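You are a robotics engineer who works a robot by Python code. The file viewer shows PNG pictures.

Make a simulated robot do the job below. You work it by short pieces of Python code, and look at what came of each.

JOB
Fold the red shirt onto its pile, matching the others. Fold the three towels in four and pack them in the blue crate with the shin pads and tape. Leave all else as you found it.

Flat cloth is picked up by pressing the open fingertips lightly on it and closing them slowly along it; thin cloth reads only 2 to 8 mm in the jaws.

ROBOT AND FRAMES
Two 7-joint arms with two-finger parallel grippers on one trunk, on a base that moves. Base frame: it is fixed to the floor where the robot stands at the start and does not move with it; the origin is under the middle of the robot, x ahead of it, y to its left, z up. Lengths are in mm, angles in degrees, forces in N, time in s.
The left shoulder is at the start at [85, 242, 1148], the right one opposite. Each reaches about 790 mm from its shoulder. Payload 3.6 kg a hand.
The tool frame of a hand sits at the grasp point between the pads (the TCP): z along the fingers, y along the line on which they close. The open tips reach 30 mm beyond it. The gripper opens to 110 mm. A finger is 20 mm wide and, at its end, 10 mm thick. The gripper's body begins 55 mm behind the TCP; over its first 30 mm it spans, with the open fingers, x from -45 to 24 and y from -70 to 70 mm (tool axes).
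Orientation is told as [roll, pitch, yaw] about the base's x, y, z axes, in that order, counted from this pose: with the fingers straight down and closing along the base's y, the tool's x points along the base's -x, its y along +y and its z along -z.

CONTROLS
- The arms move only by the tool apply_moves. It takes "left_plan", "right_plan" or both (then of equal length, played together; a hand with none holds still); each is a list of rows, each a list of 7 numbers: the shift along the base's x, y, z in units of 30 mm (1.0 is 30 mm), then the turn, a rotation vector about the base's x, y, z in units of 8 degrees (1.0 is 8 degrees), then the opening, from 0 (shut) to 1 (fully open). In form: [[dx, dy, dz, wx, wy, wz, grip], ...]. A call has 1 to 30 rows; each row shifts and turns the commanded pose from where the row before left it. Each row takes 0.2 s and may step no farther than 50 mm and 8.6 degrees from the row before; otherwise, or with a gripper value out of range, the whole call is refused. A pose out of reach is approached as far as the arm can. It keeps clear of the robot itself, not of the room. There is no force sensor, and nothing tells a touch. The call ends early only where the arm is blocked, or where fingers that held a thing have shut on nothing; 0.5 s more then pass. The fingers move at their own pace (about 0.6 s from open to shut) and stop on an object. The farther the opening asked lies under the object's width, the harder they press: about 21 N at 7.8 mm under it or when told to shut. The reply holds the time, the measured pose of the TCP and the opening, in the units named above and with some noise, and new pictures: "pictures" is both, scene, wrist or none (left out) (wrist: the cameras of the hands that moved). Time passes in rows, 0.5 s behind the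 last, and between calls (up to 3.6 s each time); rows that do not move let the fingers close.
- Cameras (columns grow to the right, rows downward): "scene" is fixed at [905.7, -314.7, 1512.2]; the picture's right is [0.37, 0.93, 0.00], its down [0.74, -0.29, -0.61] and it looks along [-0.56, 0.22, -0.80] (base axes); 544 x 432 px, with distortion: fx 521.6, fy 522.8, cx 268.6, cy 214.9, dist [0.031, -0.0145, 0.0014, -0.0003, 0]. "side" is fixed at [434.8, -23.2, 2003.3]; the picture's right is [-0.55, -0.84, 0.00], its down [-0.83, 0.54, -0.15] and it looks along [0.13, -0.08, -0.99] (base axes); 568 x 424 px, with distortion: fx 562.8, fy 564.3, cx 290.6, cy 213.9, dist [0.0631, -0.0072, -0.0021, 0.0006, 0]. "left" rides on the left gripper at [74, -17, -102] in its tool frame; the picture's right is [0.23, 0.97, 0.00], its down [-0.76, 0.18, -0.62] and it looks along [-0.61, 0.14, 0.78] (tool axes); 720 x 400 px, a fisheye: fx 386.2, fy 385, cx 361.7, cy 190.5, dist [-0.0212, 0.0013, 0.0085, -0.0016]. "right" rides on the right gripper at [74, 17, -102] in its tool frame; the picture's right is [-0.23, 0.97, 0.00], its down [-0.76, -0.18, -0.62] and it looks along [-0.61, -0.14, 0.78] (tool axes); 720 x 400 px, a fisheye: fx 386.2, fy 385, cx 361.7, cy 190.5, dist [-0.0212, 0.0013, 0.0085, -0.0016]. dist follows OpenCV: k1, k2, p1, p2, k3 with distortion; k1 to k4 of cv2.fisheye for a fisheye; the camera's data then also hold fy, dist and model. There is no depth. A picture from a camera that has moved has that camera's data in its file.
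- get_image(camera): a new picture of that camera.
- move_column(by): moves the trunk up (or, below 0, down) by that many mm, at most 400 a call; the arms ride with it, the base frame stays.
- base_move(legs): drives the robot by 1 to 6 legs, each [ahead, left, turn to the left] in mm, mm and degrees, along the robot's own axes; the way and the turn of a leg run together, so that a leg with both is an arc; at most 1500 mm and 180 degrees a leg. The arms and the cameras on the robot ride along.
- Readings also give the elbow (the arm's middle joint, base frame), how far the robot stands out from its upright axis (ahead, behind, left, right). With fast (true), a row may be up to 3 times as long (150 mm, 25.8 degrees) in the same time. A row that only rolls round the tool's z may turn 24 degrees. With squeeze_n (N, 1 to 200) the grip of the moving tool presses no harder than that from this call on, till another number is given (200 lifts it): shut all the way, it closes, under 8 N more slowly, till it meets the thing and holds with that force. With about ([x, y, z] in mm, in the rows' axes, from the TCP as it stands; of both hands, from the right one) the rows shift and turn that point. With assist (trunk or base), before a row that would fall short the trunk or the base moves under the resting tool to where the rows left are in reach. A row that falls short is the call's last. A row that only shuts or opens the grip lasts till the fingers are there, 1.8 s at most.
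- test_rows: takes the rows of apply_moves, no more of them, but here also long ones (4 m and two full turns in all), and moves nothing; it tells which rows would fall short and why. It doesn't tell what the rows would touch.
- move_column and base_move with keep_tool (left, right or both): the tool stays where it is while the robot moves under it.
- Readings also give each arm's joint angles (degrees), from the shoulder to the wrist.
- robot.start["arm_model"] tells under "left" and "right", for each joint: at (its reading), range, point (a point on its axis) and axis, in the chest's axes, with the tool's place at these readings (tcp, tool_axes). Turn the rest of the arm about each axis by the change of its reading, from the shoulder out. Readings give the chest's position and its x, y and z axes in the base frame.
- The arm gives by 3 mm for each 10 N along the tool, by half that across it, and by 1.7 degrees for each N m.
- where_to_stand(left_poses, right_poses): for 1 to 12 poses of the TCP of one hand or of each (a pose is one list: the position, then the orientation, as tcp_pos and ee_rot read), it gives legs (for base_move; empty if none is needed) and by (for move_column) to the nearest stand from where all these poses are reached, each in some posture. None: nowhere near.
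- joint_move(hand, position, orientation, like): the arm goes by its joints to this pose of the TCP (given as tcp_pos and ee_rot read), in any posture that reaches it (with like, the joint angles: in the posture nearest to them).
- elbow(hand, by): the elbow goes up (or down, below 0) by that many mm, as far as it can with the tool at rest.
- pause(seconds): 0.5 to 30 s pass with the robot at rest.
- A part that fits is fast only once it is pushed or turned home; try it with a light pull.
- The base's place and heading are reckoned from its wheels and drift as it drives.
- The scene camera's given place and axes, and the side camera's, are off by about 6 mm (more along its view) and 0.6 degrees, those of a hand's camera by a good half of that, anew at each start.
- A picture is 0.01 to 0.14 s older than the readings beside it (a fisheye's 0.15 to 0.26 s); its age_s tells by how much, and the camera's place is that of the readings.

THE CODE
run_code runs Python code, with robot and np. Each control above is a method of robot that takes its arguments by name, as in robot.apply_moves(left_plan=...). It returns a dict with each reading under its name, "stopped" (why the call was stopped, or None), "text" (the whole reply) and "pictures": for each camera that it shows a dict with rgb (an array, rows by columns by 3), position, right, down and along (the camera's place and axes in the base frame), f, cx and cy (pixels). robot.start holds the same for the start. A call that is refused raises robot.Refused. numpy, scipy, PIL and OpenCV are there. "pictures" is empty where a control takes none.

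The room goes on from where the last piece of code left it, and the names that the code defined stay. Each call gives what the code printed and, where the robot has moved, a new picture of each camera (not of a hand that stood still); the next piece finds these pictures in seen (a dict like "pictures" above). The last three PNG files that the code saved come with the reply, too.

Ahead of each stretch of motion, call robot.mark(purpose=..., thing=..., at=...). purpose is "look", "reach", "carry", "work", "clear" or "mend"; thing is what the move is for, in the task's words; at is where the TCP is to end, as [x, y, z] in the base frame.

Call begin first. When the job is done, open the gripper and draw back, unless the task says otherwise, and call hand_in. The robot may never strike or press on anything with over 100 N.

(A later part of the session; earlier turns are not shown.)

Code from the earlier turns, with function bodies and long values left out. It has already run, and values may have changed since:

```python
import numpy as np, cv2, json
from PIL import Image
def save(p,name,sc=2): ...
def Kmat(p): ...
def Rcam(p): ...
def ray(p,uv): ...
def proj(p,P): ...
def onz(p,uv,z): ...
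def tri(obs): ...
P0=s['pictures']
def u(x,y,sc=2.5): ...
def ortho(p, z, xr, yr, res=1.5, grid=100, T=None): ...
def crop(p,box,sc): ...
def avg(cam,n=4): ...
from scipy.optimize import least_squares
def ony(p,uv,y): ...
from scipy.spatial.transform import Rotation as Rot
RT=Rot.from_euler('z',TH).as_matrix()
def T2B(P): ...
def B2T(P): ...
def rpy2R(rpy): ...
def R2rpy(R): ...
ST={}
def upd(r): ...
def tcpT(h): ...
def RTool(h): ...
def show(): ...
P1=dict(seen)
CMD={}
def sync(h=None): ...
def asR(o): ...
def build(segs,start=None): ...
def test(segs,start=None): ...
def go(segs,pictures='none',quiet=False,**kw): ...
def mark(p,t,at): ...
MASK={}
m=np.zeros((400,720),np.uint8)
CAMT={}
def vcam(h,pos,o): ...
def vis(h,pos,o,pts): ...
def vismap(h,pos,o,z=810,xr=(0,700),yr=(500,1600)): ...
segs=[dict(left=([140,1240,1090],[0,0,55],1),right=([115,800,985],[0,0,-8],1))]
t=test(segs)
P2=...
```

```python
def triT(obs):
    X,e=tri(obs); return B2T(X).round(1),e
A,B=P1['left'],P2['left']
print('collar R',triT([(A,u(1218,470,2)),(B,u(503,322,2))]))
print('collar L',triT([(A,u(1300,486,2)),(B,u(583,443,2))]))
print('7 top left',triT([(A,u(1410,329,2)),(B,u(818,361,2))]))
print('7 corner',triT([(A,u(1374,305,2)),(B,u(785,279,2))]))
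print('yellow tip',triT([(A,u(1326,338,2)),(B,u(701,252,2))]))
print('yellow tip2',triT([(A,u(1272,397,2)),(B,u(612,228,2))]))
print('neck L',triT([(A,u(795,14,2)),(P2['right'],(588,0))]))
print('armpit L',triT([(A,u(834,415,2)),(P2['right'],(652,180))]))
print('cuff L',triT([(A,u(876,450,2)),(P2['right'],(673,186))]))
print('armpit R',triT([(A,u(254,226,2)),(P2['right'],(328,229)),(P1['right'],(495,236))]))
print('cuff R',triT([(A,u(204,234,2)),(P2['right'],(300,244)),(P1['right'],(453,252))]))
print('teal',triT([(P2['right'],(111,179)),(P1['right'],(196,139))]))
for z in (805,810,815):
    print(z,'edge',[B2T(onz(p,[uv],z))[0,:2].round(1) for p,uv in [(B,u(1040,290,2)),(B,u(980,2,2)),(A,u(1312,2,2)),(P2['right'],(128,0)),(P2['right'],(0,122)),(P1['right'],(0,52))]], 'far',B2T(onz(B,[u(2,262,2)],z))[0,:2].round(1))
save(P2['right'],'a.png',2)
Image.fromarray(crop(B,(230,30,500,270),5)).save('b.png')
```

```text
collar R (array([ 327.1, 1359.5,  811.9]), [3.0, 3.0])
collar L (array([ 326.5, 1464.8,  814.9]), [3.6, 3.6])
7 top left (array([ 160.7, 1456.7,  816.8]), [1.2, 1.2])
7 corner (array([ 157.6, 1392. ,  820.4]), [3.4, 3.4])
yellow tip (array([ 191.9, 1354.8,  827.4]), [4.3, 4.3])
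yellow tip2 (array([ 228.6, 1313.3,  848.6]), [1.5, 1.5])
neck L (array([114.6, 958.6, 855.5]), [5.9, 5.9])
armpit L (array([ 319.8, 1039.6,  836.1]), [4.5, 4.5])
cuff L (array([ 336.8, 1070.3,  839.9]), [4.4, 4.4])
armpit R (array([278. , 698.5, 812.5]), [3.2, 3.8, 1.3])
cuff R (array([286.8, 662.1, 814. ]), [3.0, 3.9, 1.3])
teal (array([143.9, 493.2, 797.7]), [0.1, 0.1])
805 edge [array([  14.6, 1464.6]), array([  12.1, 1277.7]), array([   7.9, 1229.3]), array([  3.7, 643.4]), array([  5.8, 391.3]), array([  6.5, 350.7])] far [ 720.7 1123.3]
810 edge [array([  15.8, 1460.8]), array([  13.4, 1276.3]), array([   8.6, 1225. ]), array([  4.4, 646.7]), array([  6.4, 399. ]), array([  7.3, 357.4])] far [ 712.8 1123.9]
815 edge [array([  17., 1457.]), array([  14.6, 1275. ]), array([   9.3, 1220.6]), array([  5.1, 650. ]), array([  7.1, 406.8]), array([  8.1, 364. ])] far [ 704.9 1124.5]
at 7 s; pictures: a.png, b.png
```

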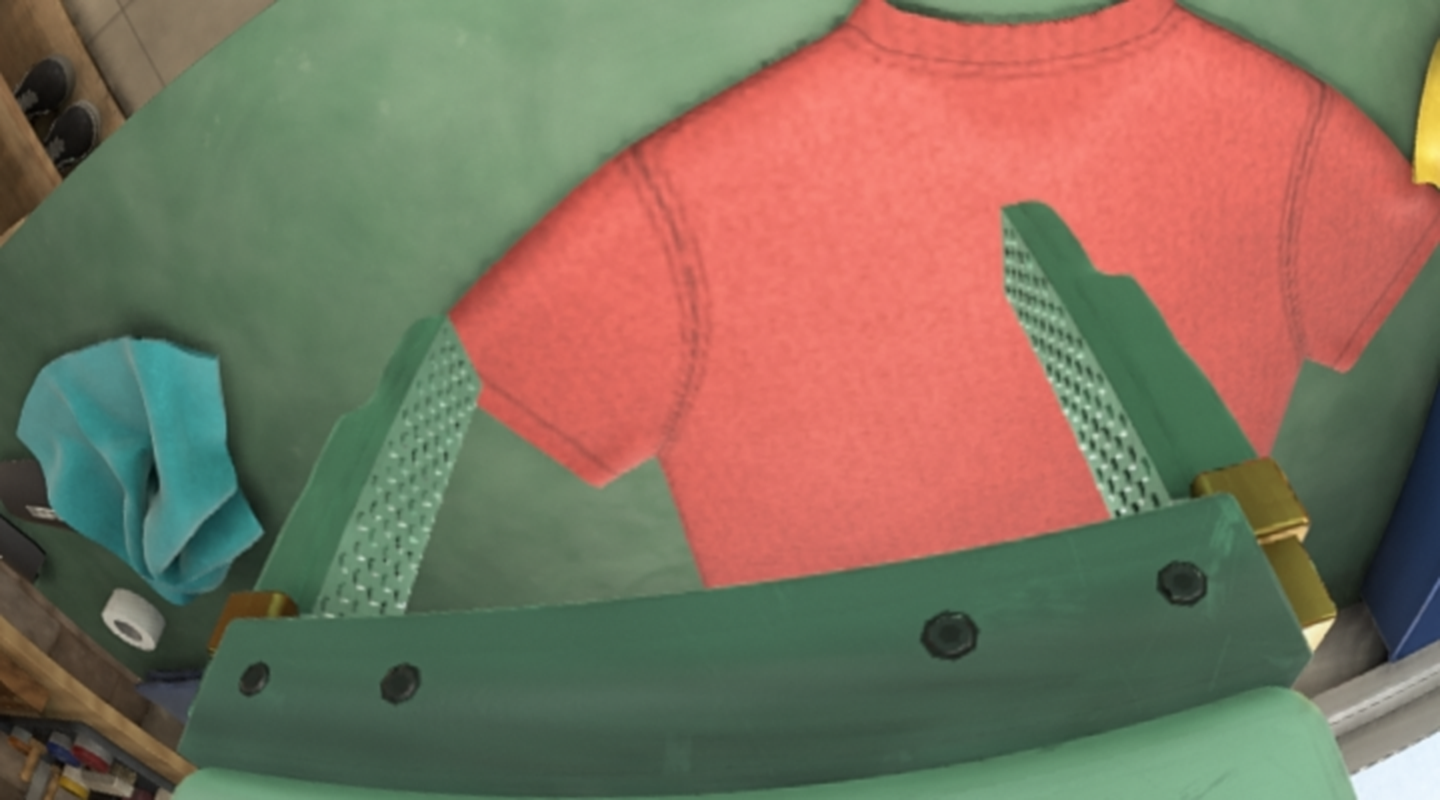

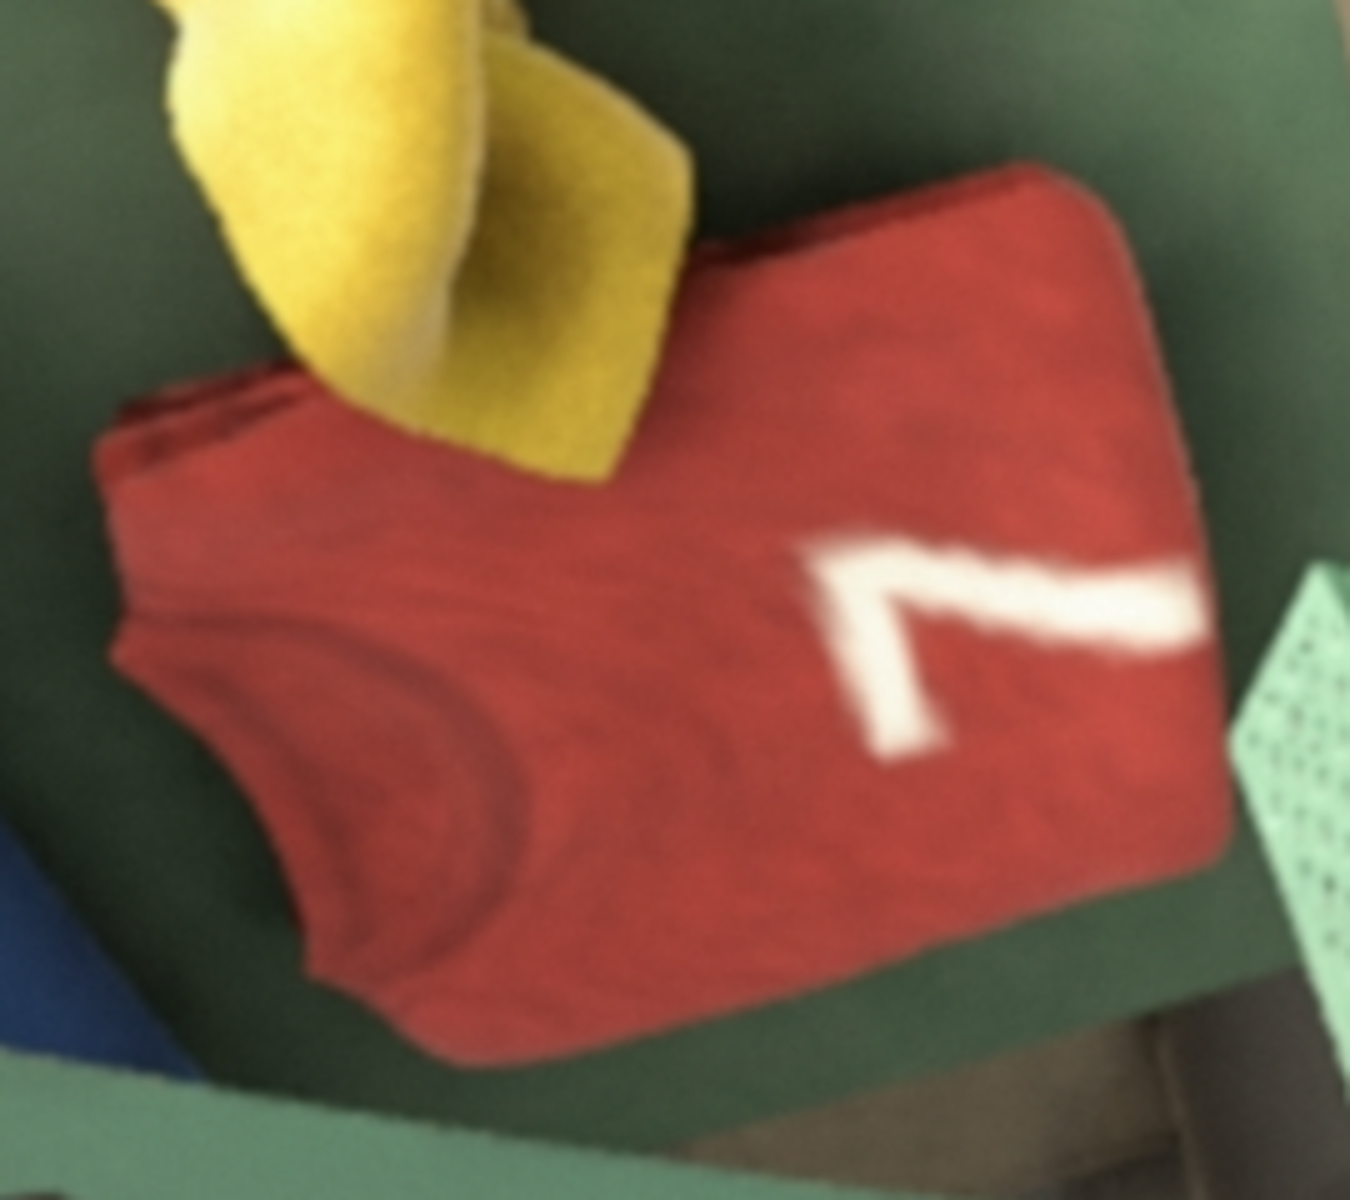

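```python
def toolcam(h,x=np.zeros(6)):
    p=dict(P1[h]); p['position']=CAMT[h][0]+x[:3]; Rc=Rot.from_rotvec(x[3:],degrees=True).as_matrix()@CAMT[h][1]; p['right'],p['down'],p['along']=Rc.T; return p
outs=[]
for h in('left','right'):
    p=toolcam(h); tiles=[]
    for sy in(-1,1):
        pts=np.array([[10,55*sy,30],[-10,55*sy,30],[10,65*sy,30],[10,55*sy,0],[-10,55*sy,0],[10,55*sy,-20],[-10,55*sy,-20]])
        uv=proj(p,pts); print(h,sy,uv.round(1).tolist())
        c=uv[[0,1,3,4]].mean(0).astype(int); box=(c[0]-55,c[1]-55,c[0]+55,c[1]+55)
        im=crop(P2[h],box,6).copy()
        for q in uv: cv2.circle(im,tuple(((q-box[:2]+.5)*6).round().astype(int).tolist()),4,(255,0,255),-1)
        cv2.putText(im,str(box[:2]),(5,20),0,.6,(255,255,255),2)
        tiles.append(im)
    outs.append(np.hstack(tiles))
Image.fromarray(np.vstack(outs)).save('a.png')
```

```text
left -1 [[227.6, 86.8], [225.2, 130.6], [203.8, 83.3], [200.6, 124.5], [201.4, 173.7], [177.2, 159.7], [181.9, 211.7]]
left 1 [[495.7, 142.2], [477.7, 179.3], [515.5, 147.4], [518.1, 186.4], [494.9, 226.1], [536.2, 224.8], [508.3, 265.3]]
right -1 [[227.8, 140.5], [245.8, 177.8], [207.9, 145.7], [205.0, 184.6], [228.2, 224.7], [186.6, 223.0], [214.6, 264.0]]
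right 1 [[497.1, 85.4], [499.4, 129.6], [521.0, 82.0], [524.3, 123.1], [523.4, 172.7], [547.9, 158.2], [543.0, 210.7]]
at 7 s; pictures: a.png
```

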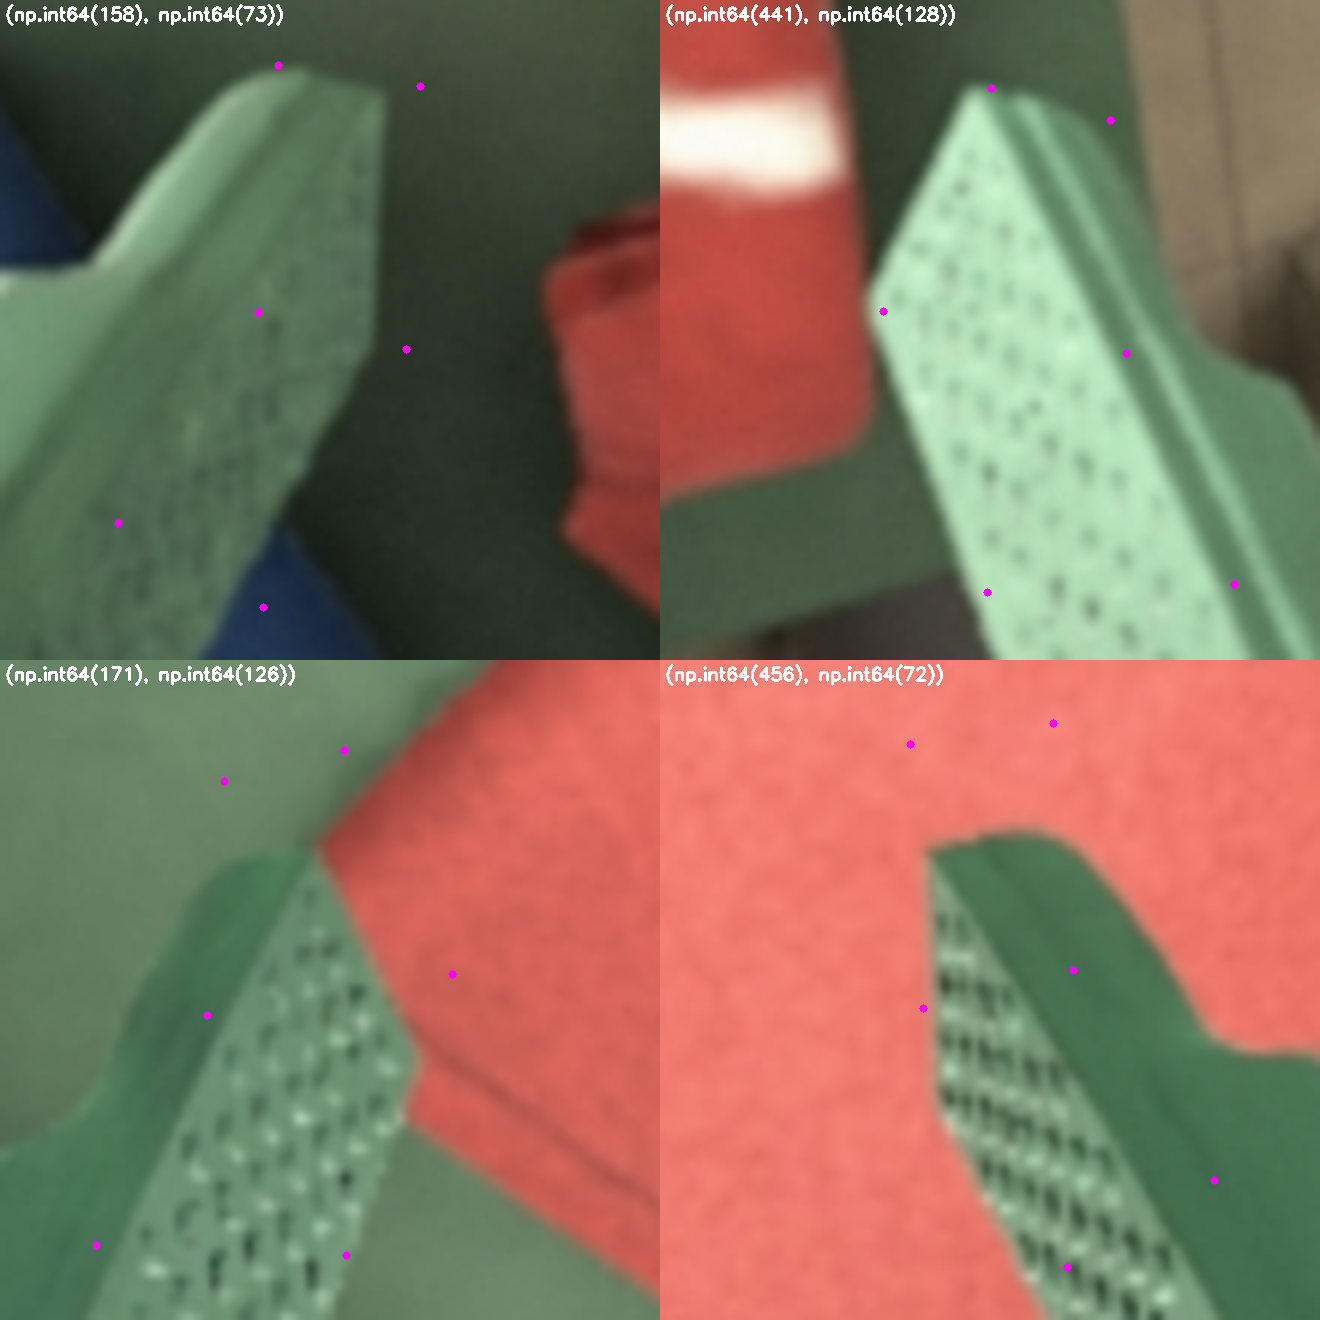

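```python
def tag(p,h,station):
    p=dict(p); p['cam']=h; p['st']=station
    if h in('left','right'):
        # tool pose from the camera pose
        p['Rt']=Rcam(p)@CAMT[h][1].T; p['tcp']=p['position']-p['Rt']@CAMT[h][0]
    return p
# better nominal mounts from the documentation
CAMT['left']=(np.array([74.4,-17.2,-102.1]),CAMT['left'][1]); CAMT['right']=(np.array([74.2,17.2,-102.0]),CAMT['right'][1])
V={'side':tag(P0['side'],'side',0),'scene':tag(P0['scene'],'scene',0),'L0':tag(P0['left'],'left',0),'R0':tag(P0['right'],'right',0),
   'L1':tag(P1['left'],'left',1),'R1':tag(P1['right'],'right',1),'L2':tag(P2['left'],'left',1),'R2':tag(P2['right'],'right',1)}
FING=[('left',1,-55,(221.8,88.0)),('left',-1,-55,(219.8,129.5)),('left',1,55,(493.0,141.8)),('left',-1,55,(474.8,177.5)),
      ('right',1,-55,(223.3,157.2)),('right',-1,-55,(240.5,191.3)),('right',1,55,(500.0,103.2)),('right',-1,55,(501.8,146.2))]
PTS={ # name:(height over table or None, obs)
'corner':(0,{'side':u(993,702),'scene':u(470,541),'R0':u(770,191,2)}),
'tape':(None,{'side':u(675,446),'scene':u(826,899)}),
'teal1':(None,{'side':u(676,702),'scene':u(866,599),'L0':u(510,279,2),'R0':u(1300,419,2)}),
'teal2':(None,{'side':u(385,797),'scene':u(1243,566),'L0':u(896,444,2),'R1':(195.5,138.5),'R2':u(219,358,2)}),
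'LEFT':(None,{'side':u(668,626),'scene':u(866,665),'L0':u(448,371,2)}),
'RIGHT':(None,{'side':u(860,545),'scene':u(583,714),'L0':u(186,279,2)}),
'cuffR1':(3,{'side':u(231,803),'L1':u(134,52,2),'R1':(376.5,158)}),
'cuffR2':(3,{'side':u(135,707),'L1':u(204,234,2),'R1':(453,252),'R2':u(598,487,2)}),
'pitR':(3,{'side':u(97,735),'L1':u(254,226,2),'R1':(495,236),'R2':u(660,457,2)}),
'pitL':(3,{'L1':u(834,415,2),'R2':u(1304,360,2)}),
'cuffL2':(3,{'L1':u(876,450,2),'R2':u(1346,373,2)}),
'seamL':(3,{'L1':u(930,178,2),'R2':u(1326,82,2)}),
'seamR':(3,{'R1':(571,52),'R2':u(631,148,2),'side':u(93,938)}),
'colR':(None,{'L1':u(1218,470,2),'L2':u(503,322,2)}),
'colL':(None,{'L1':u(1300,486,2),'L2':u(583,443,2)}),
'7a':(None,{'L1':u(1410,329,2),'L2':u(818,361,2)}),
'7b':(None,{'L1':u(1374,305,2),'L2':u(785,279,2)}),
'sh1':(None,{'R0':u(960,112,2),'L0':u(428,12,2)}),
'sh2':(None,{'R0':u(1305,148,2),'L0':u(752,128,2)}),
}
EDGE=[('side',u(190,1059)),('side',u(600,872)),('scene',u(1358,398)),('scene',u(900,470)),('L0',u(232,2,2)),('L0',u(1438,520,2)),('R0',u(1438,222,2)),('L2',u(1040,290,2)),('L2',u(980,2,2)),('L1',u(1312,2,2)),('R2',u(277,1,2)),('R2',u(1,247,2)),('R1',(0,52))]
def corr(p,mount,odo=None,ve=None):
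    q=dict(p); h=p['cam']
    dR=Rot.from_rotvec(mount[3:],degrees=True).as_matrix()
    if h in('left','right'):
        Rt=p['Rt']; tcp=p['tcp']
        if ve is not None: Rt=Rot.from_rotvec(ve[3:],degrees=True).as_matrix()@Rt; tcp=tcp+ve[:3]
        pos=tcp+Rt@(CAMT[h][0]+mount[:3]); Rc=Rt@dR@CAMT[h][1]
        if odo is not None:
            c=T2B([0,900,0]); Rz=Rot.from_euler('z',odo[2],degrees=True).as_matrix(); pos=c+Rz@(pos-c)+[odo[0],odo[1],0]; Rc=Rz@Rc
    else: pos=p['position']+mount[:3]; Rc=dR@Rcam(p)
    q['position']=pos; q['right'],q['down'],q['along']=Rc.T; return q
def bundle():
    hv=[k for k in V if V[k]['cam'] in('left','right')]; sts=sorted({V[k]['st'] for k in V}-{0}); names=list(PTS)
    X0=[tri([(V[v],uv) for v,uv in PTS[n][1].items()])[0] for n in names]
    x0=np.r_[np.zeros(24),805,9.5,0,0,np.zeros(3*len(sts)),np.zeros(6*len(hv)),np.ravel(X0)]
    def un(x):
        M=dict(zip(['left','right','side','scene'],x[:24].reshape(4,6))); i=28
        od={st:x[i+3*j:i+3*j+3] for j,st in enumerate(sts)}; i+=3*len(sts)
        ve={k:x[i+6*j:i+6*j+6] for j,k in enumerate(hv)}; i+=6*len(hv)
        return M,x[24],x[25],x[26:28],od,ve,x[i:].reshape(-1,3)
    def f(x):
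        M,zt,hw,ed,od,ve,X=un(x); r=[]
        C={k:corr(V[k],M[V[k]['cam']],od.get(V[k]['st']),ve.get(k)) for k in V}
        for h in('left','right'): r+=list(M[h][:3]/3)+list(M[h][3:]/.35)
        for h in('side','scene'): r+=list(M[h][:3]/6)+list(M[h][3:]/.5)
        for o in od.values(): r+=[o[0]/30,o[1]/30,o[2]/1.5]
        for e in ve.values(): r+=list(e[:3]/2)+list(e[3:]/.25)
        for h,sx,y,uv in FING: r+=list((proj(toolcam(h,M[h]),[[sx*hw,y,30]])[0]-uv)/.7)
        for n,Xn in zip(names,X):
            hh,ob=PTS[n]
            for v,uv in ob.items(): r+=list((proj(C[v],Xn)[0]-uv)/.8)
            if hh is not None: r.append((Xn[2]-zt-hh)/1.5)
        for v,uv in EDGE:
            q=B2T(onz(C[v],[uv],zt))[0]; r.append((q[0]-ed[0]-ed[1]*q[1]/1000)/1.5)
        q=B2T(X[0]); r.append((q[0]-ed[0])/.5)
        return np.array(r)
    sol=least_squares(f,x0,loss='soft_l1',x_scale='jac',max_nfev=30)
    M,zt,hw,ed,od,ve,X=un(sol.x); cov=np.linalg.inv(sol.jac.T@sol.jac)
    print('rms',np.sqrt(np.mean(f(sol.x)**2)),'zt',zt,'+-',np.sqrt(cov[24,24]),'hw',hw,'edge',ed)
    for k in M: print(k,M[k].round(2))
    print({k:v.round(1) for k,v in od.items()}); print({k:v.round(1) for k,v in ve.items()})
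    for n,Xn in zip(names,X): print(n,B2T(Xn).round(1))
    return M,zt,od
MOUNT,ZT,ODO=bundle()
```

```text
rms 0.5793654442835415 zt 798.6398535401469 +- 2.3691667458061643 hw 9.443390534279116 edge [2.35626079 0.74173812]
left [-0.    0.06  1.51 -0.65 -0.09 -0.09]
right [ 2.71  1.72  7.27  0.31  0.14 -0.29]
side [ 0.82 -1.03  1.87 -0.25 -0.06 -0.17]
scene [-0.42  0.48 -2.83  0.03  0.11  0.03]
{1: array([-4. , -2.7,  0.1])}
{'L0': array([ 0.2,  0.3, -0.7, -0. , -0. ,  0. ]), 'R0': array([-0.2, -0.2,  1.1,  0.1,  0. ,  0. ]), 'L1': array([ 1. ,  0.1, -0.4,  0.2, -0. ,  0. ]), 'R1': array([-0.4,  0.1,  0.8,  0. , -0.2,  0. ]), 'L2': array([-0.2,  0.3, -0.4,  0. , -0. ,  0. ]), 'R2': array([-0.3, -0.6, -0.2, -0.2,  0.3, -0. ])}
corner [  2.4  -4.5 798.3]
tape [307.4 158.8 825.2]
teal1 [107.9 244.  803.5]
teal2 [133.4 498.6 802.7]
LEFT [168.  224.6 823.1]
RIGHT [166.5  48.  823.1]
cuffR1 [179.1 616.3 801.2]
cuffR2 [285.5 660.2 803.1]
pitR [277.2 697.8 801.3]
pitL [ 341.3 1056.6  801.4]
cuffL2 [ 364.  1093.3  801.8]
seamL [ 177.7 1057.4  801.6]
seamR [123.6 753.5 802.3]
colR [ 315.4 1354.4  821.9]
colL [ 312.9 1454.6  828.3]
7a [ 151.9 1445.5  831.3]
7b [ 150.1 1385.1  831.2]
sh1 [ 38.5 109.1 612.7]
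sh2 [ 41.9 363.5 614.2]
at 7 s; pictures: none, as the robot has not moved
```

```python
def fix(p,h): return corr(tag(p,h,0),MOUNT[h])
def look(h,n=4): return fix(avg(h,n),h)
def orthoM(p,z,xr,yr,res=1.0,grid=50):
    q=dict(p)
    return ortho(q,z,xr,yr,res,grid,T2B)
def pt(p,uv,z): return B2T(onz(p,[uv],z))[0]
L1,L2,R1,R2=fix(P1['left'],'left'),fix(P2['left'],'left'),fix(P1['right'],'right'),fix(P2['right'],'right')
SD=fix(P0['side'],'side')
a=orthoM(L2,830,(0,400),(1150,1600),0.6); b=orthoM(L1,830,(0,400),(1150,1600),0.6)
Image.fromarray(np.hstack([a,b])).save('a.png')
a=orthoM(R2,801,(0,700),(550,1250),1); b=orthoM(L1,801,(0,700),(550,1250),1)
Image.fromarray(np.hstack([a,b])).save('b.png')
print('hemR',pt(SD,u(38,402),801),'pit',pt(SD,u(97,735),801))
for n,uv in dict(neckR=u(868,-6,2),seamR=u(631,148,2),pitR=u(660,457,2),cuffR2=u(598,487,2),seamL=u(1326,82,2),pitL=u(1304,360,2),cuffL2=u(1346,373,2)).items(): print(n,pt(R2,uv,801).round(1))
print('cuffL1',pt(L2,u(412,9,2),801),'left side',pt(L2,u(88,1,2),801),pt(L2,u(1,72,2),801),'neckL',pt(L1,u(795,14,2),801),'neckR',pt(R1,(688,8),801),'cuffR1',pt(R1,(376.5,158),801))
```

```text
hemR [565.66025954 647.98515175 801.        ] pit [276.67629728 697.89842586 801.        ]
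neckR [100.7 860.8 801. ]
seamR [128.  757.4 801. ]
pitR [282.5 702.3 801. ]
cuffR2 [291.6 662.  801. ]
seamL [ 182.2 1063.5  801. ]
pitL [ 349.1 1062.2  801. ]
cuffL2 [ 373.2 1100.5  801. ]
cuffL1 [ 278.96159606 1172.3546022   801.        ] left side [ 468.0849309  1040.81152841  801.        ] [ 576.46749137 1023.72490476  801.        ] neckL [118.55564541 971.36632822 801.        ] neckR [ 98.99629959 859.40141506 801.        ] cuffR1 [181.72252912 619.12563802 801.        ]
at 7 s; pictures: a.png, b.png
```

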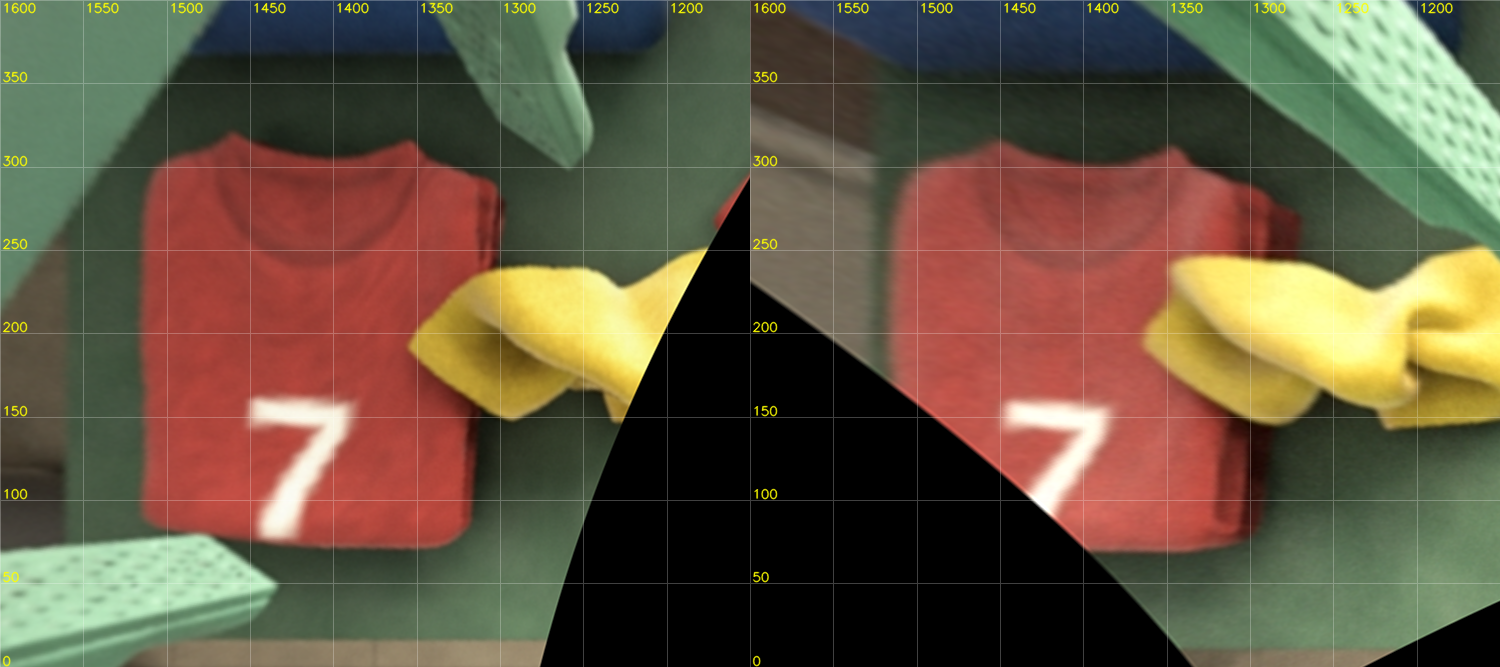

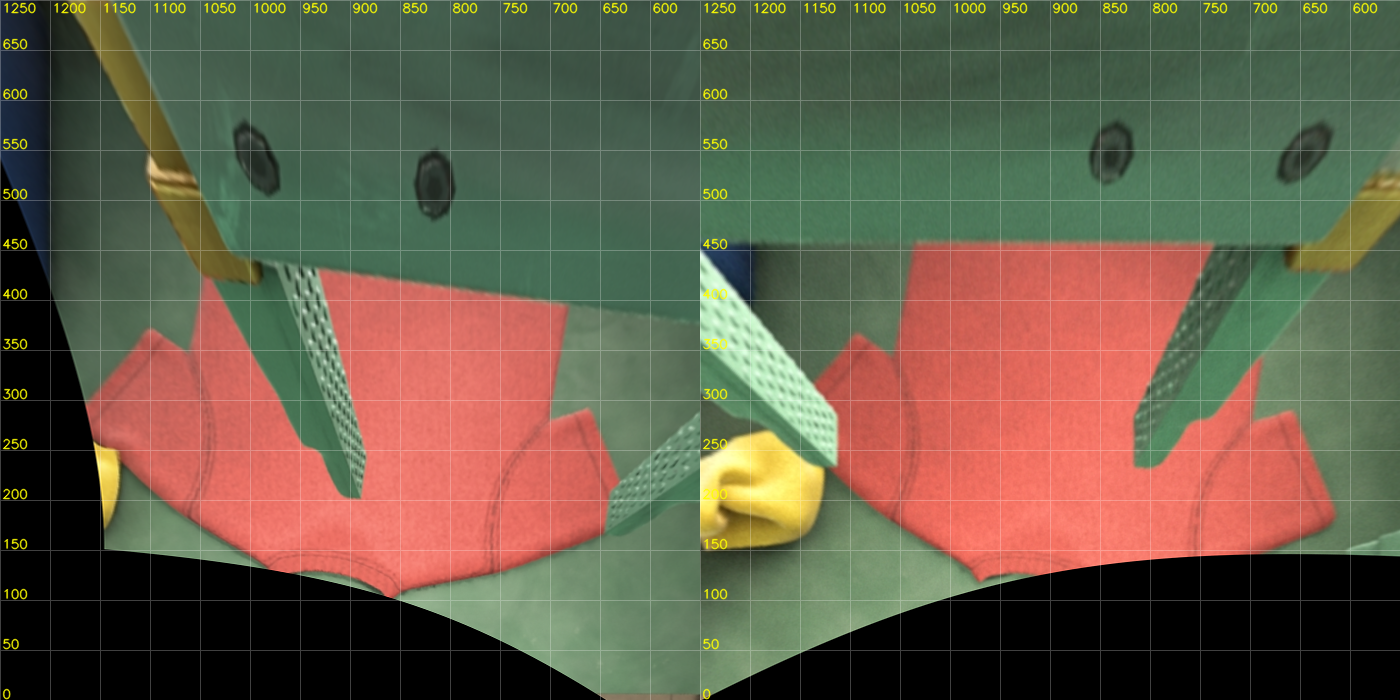

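```python
ZT=798.6
def SH(o,ang):
    c,s_=np.cos(np.radians(ang)),np.sin(np.radians(ang))
    return lambda s0,t,z: np.array([o[0]+s0*c-t*s_,o[1]+s0*s_+t*c,z])
S0=SH((109,915.5),-10); S1=SH((28,830),0)
g45=45/110
app=[dict(left=(S0(66,148,900),[0,0,-10],g45),right=(S0(66,-148,900),[0,0,-10],g45))]
dn=[dict(left=(S0(66,148,831),None,None),right=(S0(66,-148,831),None,None))]
dr=[dict(left=(S1(66,128,845),[0,0,0],0),right=(S1(66,-128,845),[0,0,0],0))]
test(app+dn+dr)
up=[dict(left=(S1(66,148,920),[0,0,0],0),right=(S1(66,-148,920),[0,0,0],0))]
for pit in (-20,-30,-40):
    f1=[dict(left=(S1(140,-240,900),[0,0,0],0),right=(S1(470,-165,900),[0,pit,0],0)),dict(left=(S1(140,-240,829),None,0),right=(S1(470,-165,825),None,0)),dict(left=(S1(140,60,840),None,0),right=(S1(470,-25,835),None,0))]
    test(app+dn+dr+up+f1)
```

```text
14 rows: every row is in reach
34 rows: left hand would fall short: row 12, 13, 14, 15 (row 12: joint 2 at its end (1 is at the shoulder); short by 44.0 mm and 0.0 degrees; the last pose is in reach with the trunk moved by 50.0 mm; with assist the robot looks for a place from which the rows are in reach)
right hand would fall short: row 8, 15 (row 8: joint 4 at its end (1 is at the shoulder); short by 47.0 mm and 0.0 degrees; another posture of the arm reaches the last pose; with assist the robot looks for a place from which the rows are in reach)
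34 rows: left hand would fall short: row 12, 13, 14, 15 (row 12: joint 2 at its end (1 is at the shoulder); short by 44.0 mm and 0.0 degrees; the last pose is in reach with the trunk moved by 50.0 mm; with assist the robot looks for a place from which the rows are in reach)
right hand would fall short: row 8 (row 8: joint 4 at its end (1 is at the shoulder); short by 47.0 mm and 0.0 degrees; another posture of the arm reaches the last pose; with assist the robot looks for a place from which the rows are in reach)
34 rows: left hand would fall short: row 12, 13, 14, 15 (row 12: joint 2 at its end (1 is at the shoulder); short by 44.0 mm and 0.0 degrees; the last pose is in reach with the trunk moved by 50.0 mm; with assist the robot looks for a place from which the rows are in reach)
right hand would fall short: row 8 (row 8: joint 4 at its end (1 is at the shoulder); short by 47.0 mm and 0.0 degrees; another posture of the arm reaches the last pose; with assist the robot looks for a place from which the rows are in reach)
at 7 s; pictures: scene, side
```

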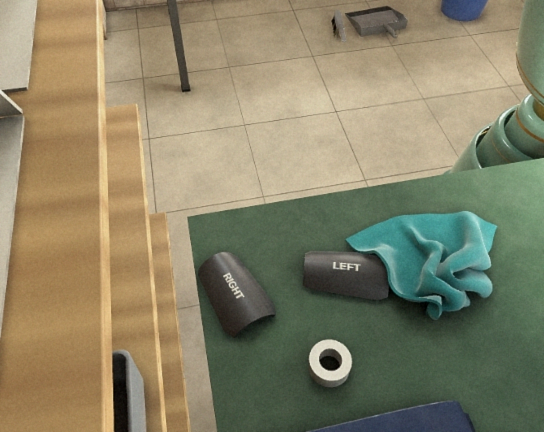

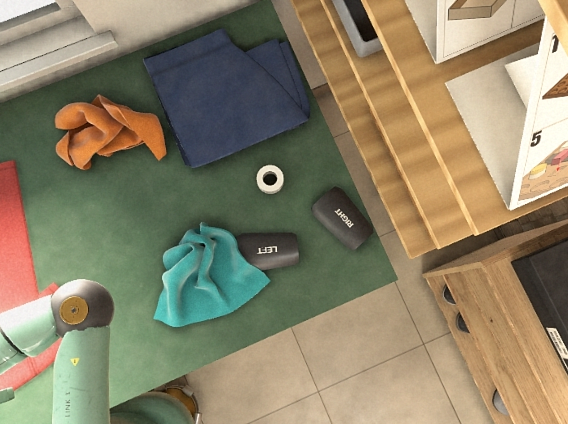

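```python
mark('reach','red shirt',S0(66,148,833))
go([dict(left=(S0(60,165,930),[0,0,-10],g45),right=(S0(60,-148,900),[0,0,-10],g45)),
    dict(left=(S0(66,148,860),None,None),right=(S0(66,-148,855),None,None),step=35),
    dict(left=(S0(66,148,834),None,None),right=(S0(66,-148,834),None,None),step=13)])
```

```text
EXTRA {"left joints allow a turn about the tool's z of": [270.0, -80.0], "right joints allow a turn about the tool's z of": [40.0, -320.0]}
t 10.9 stopped None baseT [-212.1  878. ] -0.2 chest [356.8, 650.9, 1152.3]
left T [ 199.7 1049.3  834.8] rpyT [  0.2  -0.1 -10.1] w 45.1 q [96.4, 43.2, -110.0, 119.7, 100.2, -85.5, 94.4] elbT [ 122. 1311. 1122.]
right T [148.1 758.7 834.4] rpyT [ -0.2   0.  -10.1] w 45.1 q [69.9, 36.3, -83.4, 126.0, 102.1, -116.3, 135.8] elbT [ 106.  472. 1015.]
 err left [-0.  -0.5  0.8] [ 0.2 -0.1 -0.1]
 err right [-0.2  0.4  0.4] [-0.2  0.  -0.1]
at 11 s; pictures: scene, right, left, side
```

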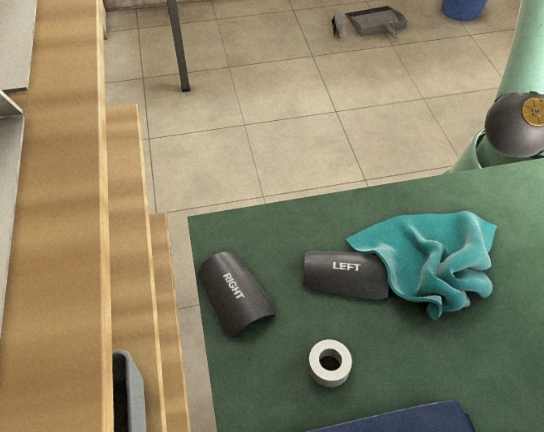

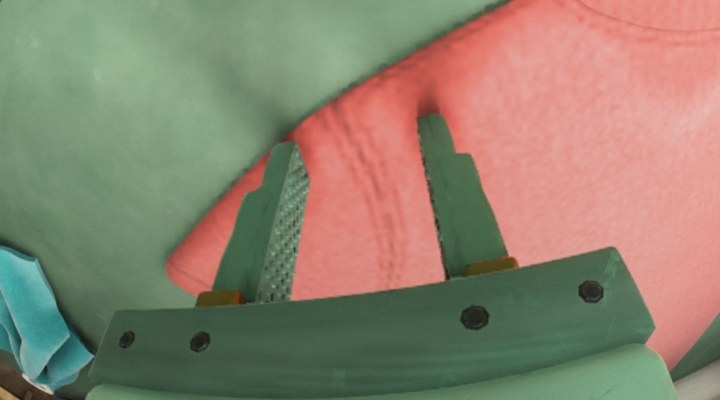

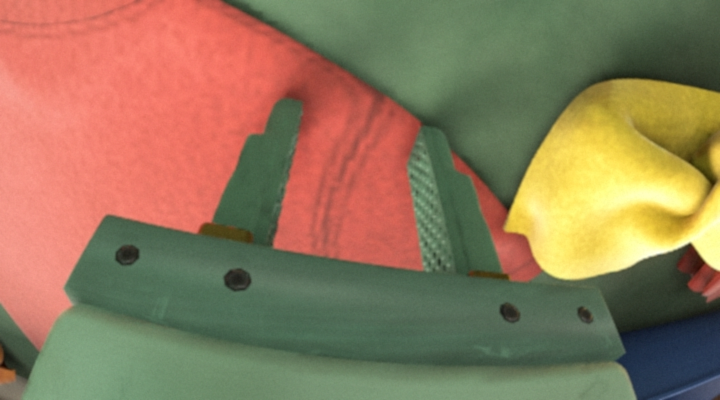

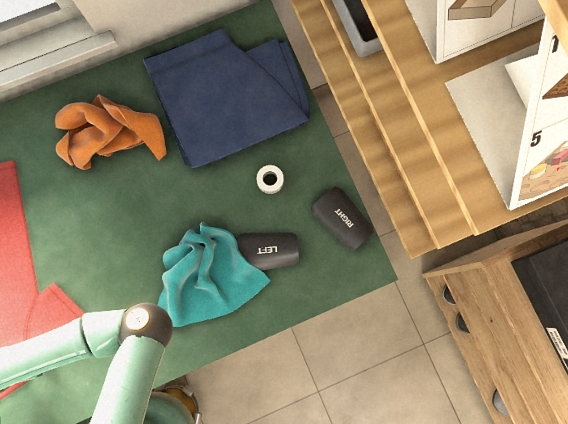

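```python
R3,L3=look('right'),look('left')
print(triT([(R3,(322,107)),(R2,u(631,148,2)),(R1,(571,52))]),triT([(L3,(388,97)),(L1,u(930,178,2))]))
def press(hands,dz=-2.5,maxn=4,thr=1.3):
    done={h:False for h in hands}
    for i in range(maxn):
        sg={h:(CMD[h][0]+[0,0,dz],None,None) for h in hands if not done[h]}
        if not sg: break
        go([sg],quiet=True)
        for h in hands:
            e=tcpT(h)[2]-CMD[h][0][2]; print(h,'cmd',CMD[h][0][2].round(1),'meas',tcpT(h).round(1),'err',round(e,1))
            if e>thr: done[h]=True
    return done
go([dict(left=(S0(66,148,829),None,None),right=(S0(66,-148,829),None,None))])
```

```text
(array([126.3, 755.4, 803.8]), [2.7, 2.9, 0.4]) (array([ 182.3, 1059.1,  803.5]), [1.3, 1.3])
EXTRA {"left joints allow a turn about the tool's z of": [270.0, -80.0], "right joints allow a turn about the tool's z of": [40.0, -320.0]}
t 11.6 stopped None baseT [-212.1  878. ] -0.2 chest [355.8, 650.8, 1152.5]
left T [ 199.7 1049.6  832.6] rpyT [  0.   -0.3 -10.1] w 44.9 q [95.9, 43.2, -110.0, 119.5, 99.7, -85.1, 94.1] elbT [ 121. 1311. 1120.]
right T [147.6 758.7 832.1] rpyT [ -0.1  -0.1 -10.1] w 45.1 q [69.4, 36.3, -83.4, 125.7, 101.3, -116.0, 135.3] elbT [ 104.  473. 1013.]
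 err left [ 0.  -0.2  3.6] [-0.1 -0.3 -0.1]
 err right [-0.7  0.4  3.1] [-0.1 -0.1 -0.1]
at 12 s; pictures: scene, side
```

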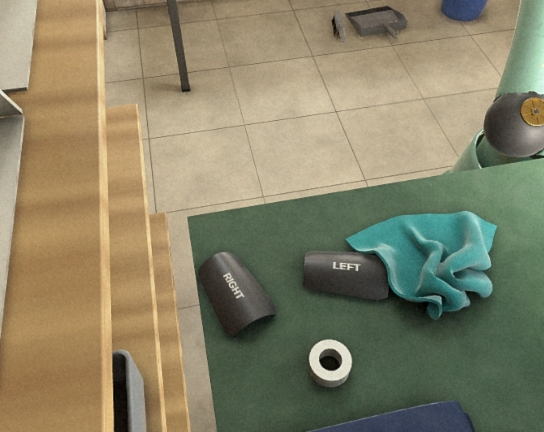

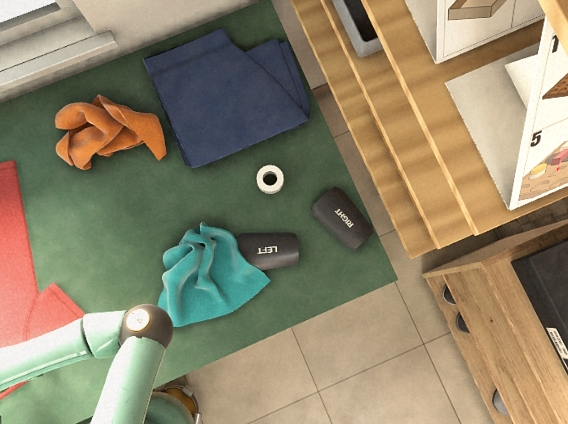

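```python
go([dict(left=(S0(66,130,830.3),None,0),right=(S0(66,-130,830),None,0),n=7),dict(left=(None,None,0),n=1)])
R4,L4=look('right',2),look('left',2)
Image.fromarray(np.vstack([crop(R4,(150,0,650,320),2),crop(L4,(100,0,600,320),2)])).save('a.png')
```

```text
EXTRA {"left joints allow a turn about the tool's z of": [270.0, -70.0], "right joints allow a turn about the tool's z of": [30.0, -320.0]}
t 13.7 stopped None baseT [-212.  878.] -0.2 chest [356.3, 650.7, 1152.3]
left T [ 196.7 1032.7  832.8] rpyT [  0.2  -0.4 -10.1] w 6.2 q [96.0, 40.2, -110.0, 119.4, 99.7, -85.5, 97.3] elbT [ 132. 1298. 1119.]
right T [151.3 776.1 832.2] rpyT [ -0.1  -0.4 -10. ] w 3.1 q [70.4, 32.8, -84.4, 123.8, 101.6, -116.4, 137.2] elbT [ 116.  489. 1012.]
 err left [0.1 0.6 2.5] [ 0.1 -0.4 -0.1]
 err right [-0.1  0.1  2.2] [-0.2 -0.4 -0. ]
at 14 s; pictures: scene, right, left, side, a.png
```

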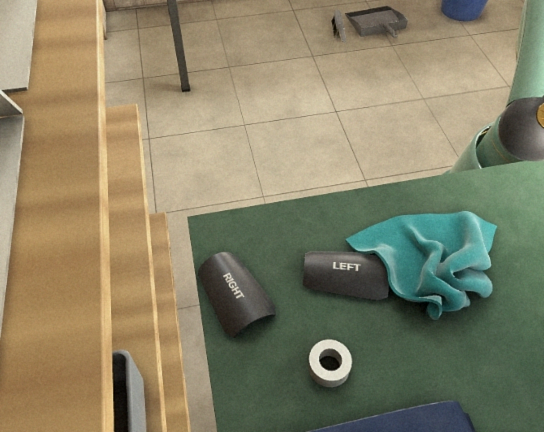

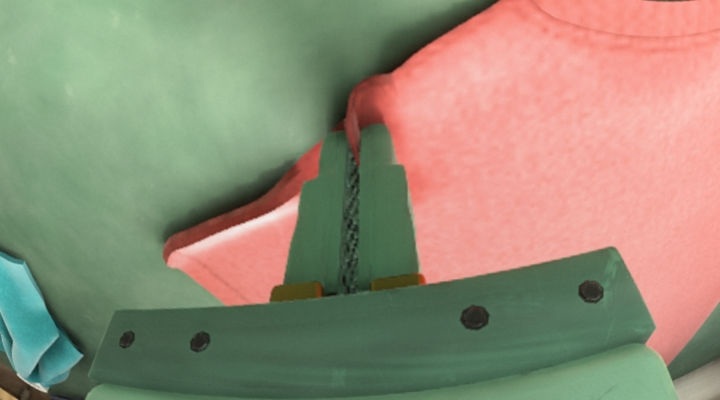

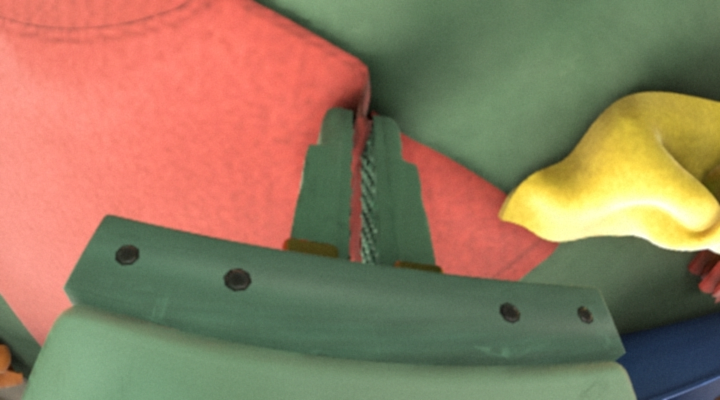

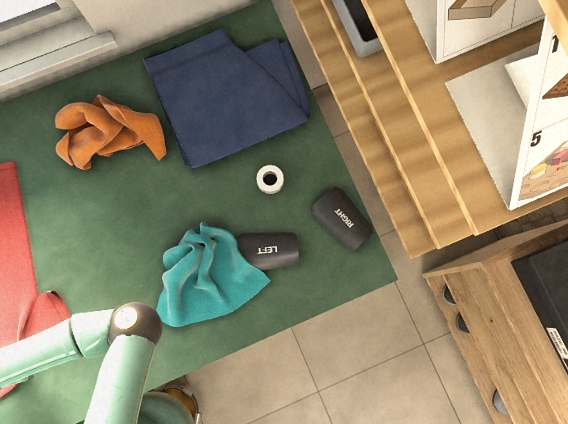

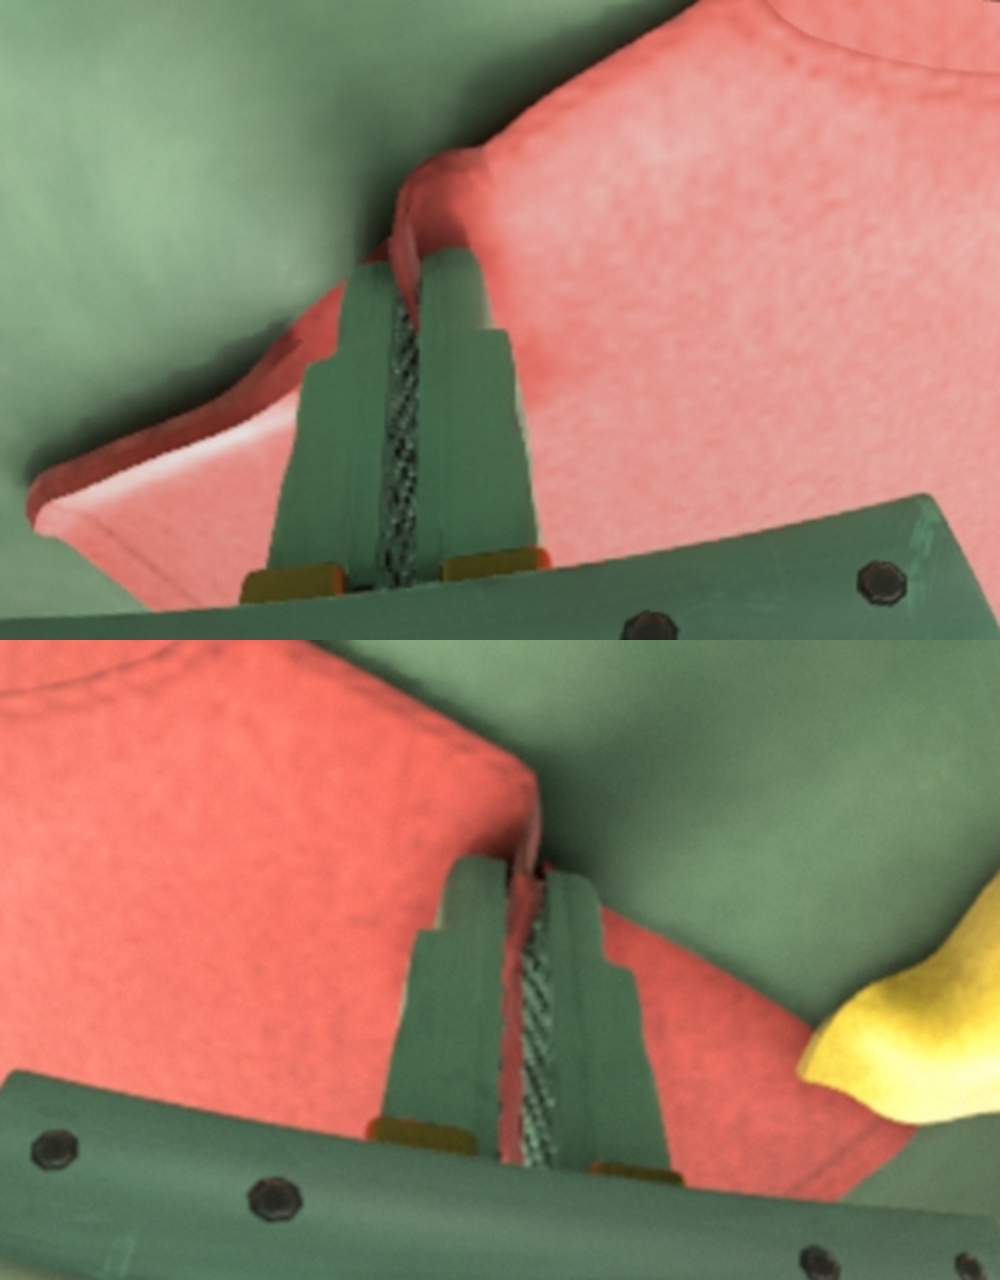

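```python
Sm=SH((92,866),-5.5); Sm2=SH((62,838),-1.5)
mark('work','red shirt',S1(66,130,836))
go([dict(left=(S0(64,128,840),None,0),right=(S0(64,-132,840),None,0)),
    dict(left=(Sm(66,130,843),[0,0,-5.5],0),right=(Sm(66,-130,843),[0,0,-5.5],0),step=18),
    dict(left=(Sm2(66,130,843),[0,0,-1.5],0),right=(Sm2(66,-130,843),[0,0,-1.5],0),step=18),
    dict(left=(S1(66,131,836),[0,0,0],0),right=(S1(66,-131,836),[0,0,0],0),step=14)])
```

```text
EXTRA {"left joints allow a turn about the tool's z of": [310.0, -30.0], "right joints allow a turn about the tool's z of": [40.0, -300.0]}
t 16.8 stopped None baseT [-212.1  878. ] -0.2 chest [357.7, 650.6, 1151.8]
left T [ 93.8 960.5 836.4] rpyT [-0.   0.2 -0.1] w 3.6 q [95.8, 25.3, -113.5, 132.8, 95.3, -88.8, 137.4] elbT [ 169. 1226. 1113.]
right T [ 96.1 698.6 836.8] rpyT [-0.3 -0.7 -0.1] w 3.1 q [65.0, 50.3, -83.1, 140.6, 97.4, -115.4, 126.0] elbT [  55.  413. 1023.]
 err left [-0.2 -0.5  0.4] [ 0.   0.2 -0.1]
 err right [ 2.1 -0.4  0.8] [-0.3 -0.7 -0.1]
at 17 s; pictures: scene, right, left, side
```

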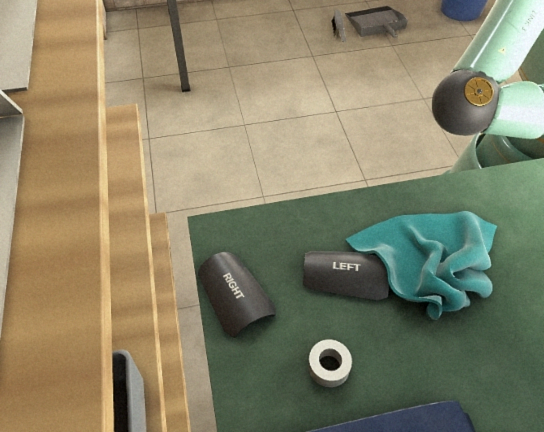

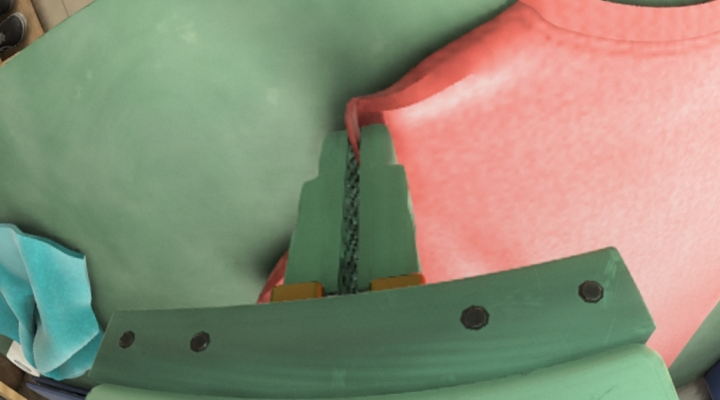

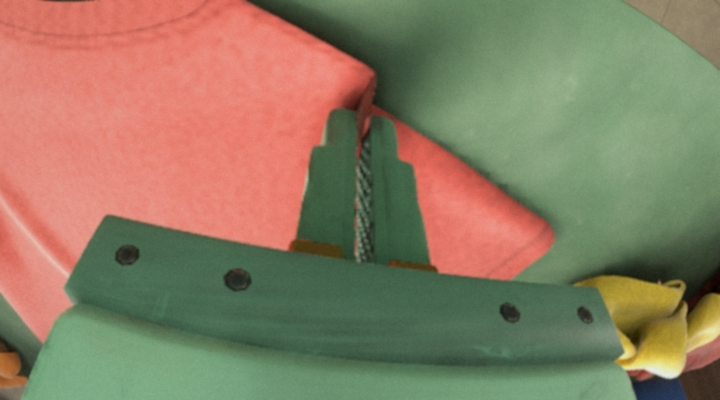

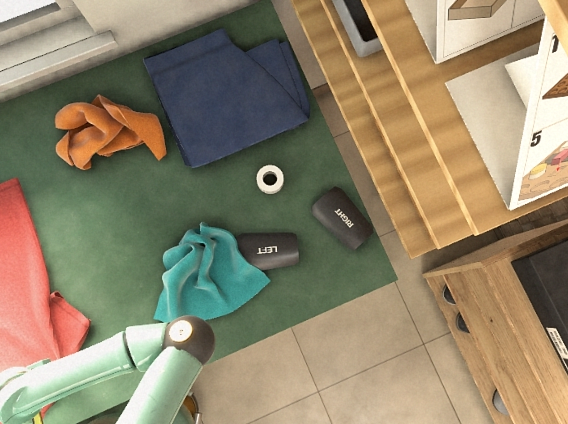

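```python
SD=look('side'); R5,L5=look('right',2),look('left',2)
Image.fromarray(orthoM(SD,802,(-50,700),(400,950),0.7)).save('a.png')
a=orthoM(L5,803,(0,600),(600,1300),1); b=orthoM(R5,803,(0,600),(450,1150),1)
Image.fromarray(np.hstack([a,b])).save('b.png')
```

```text
at 17 s; pictures: a.png, b.png
```

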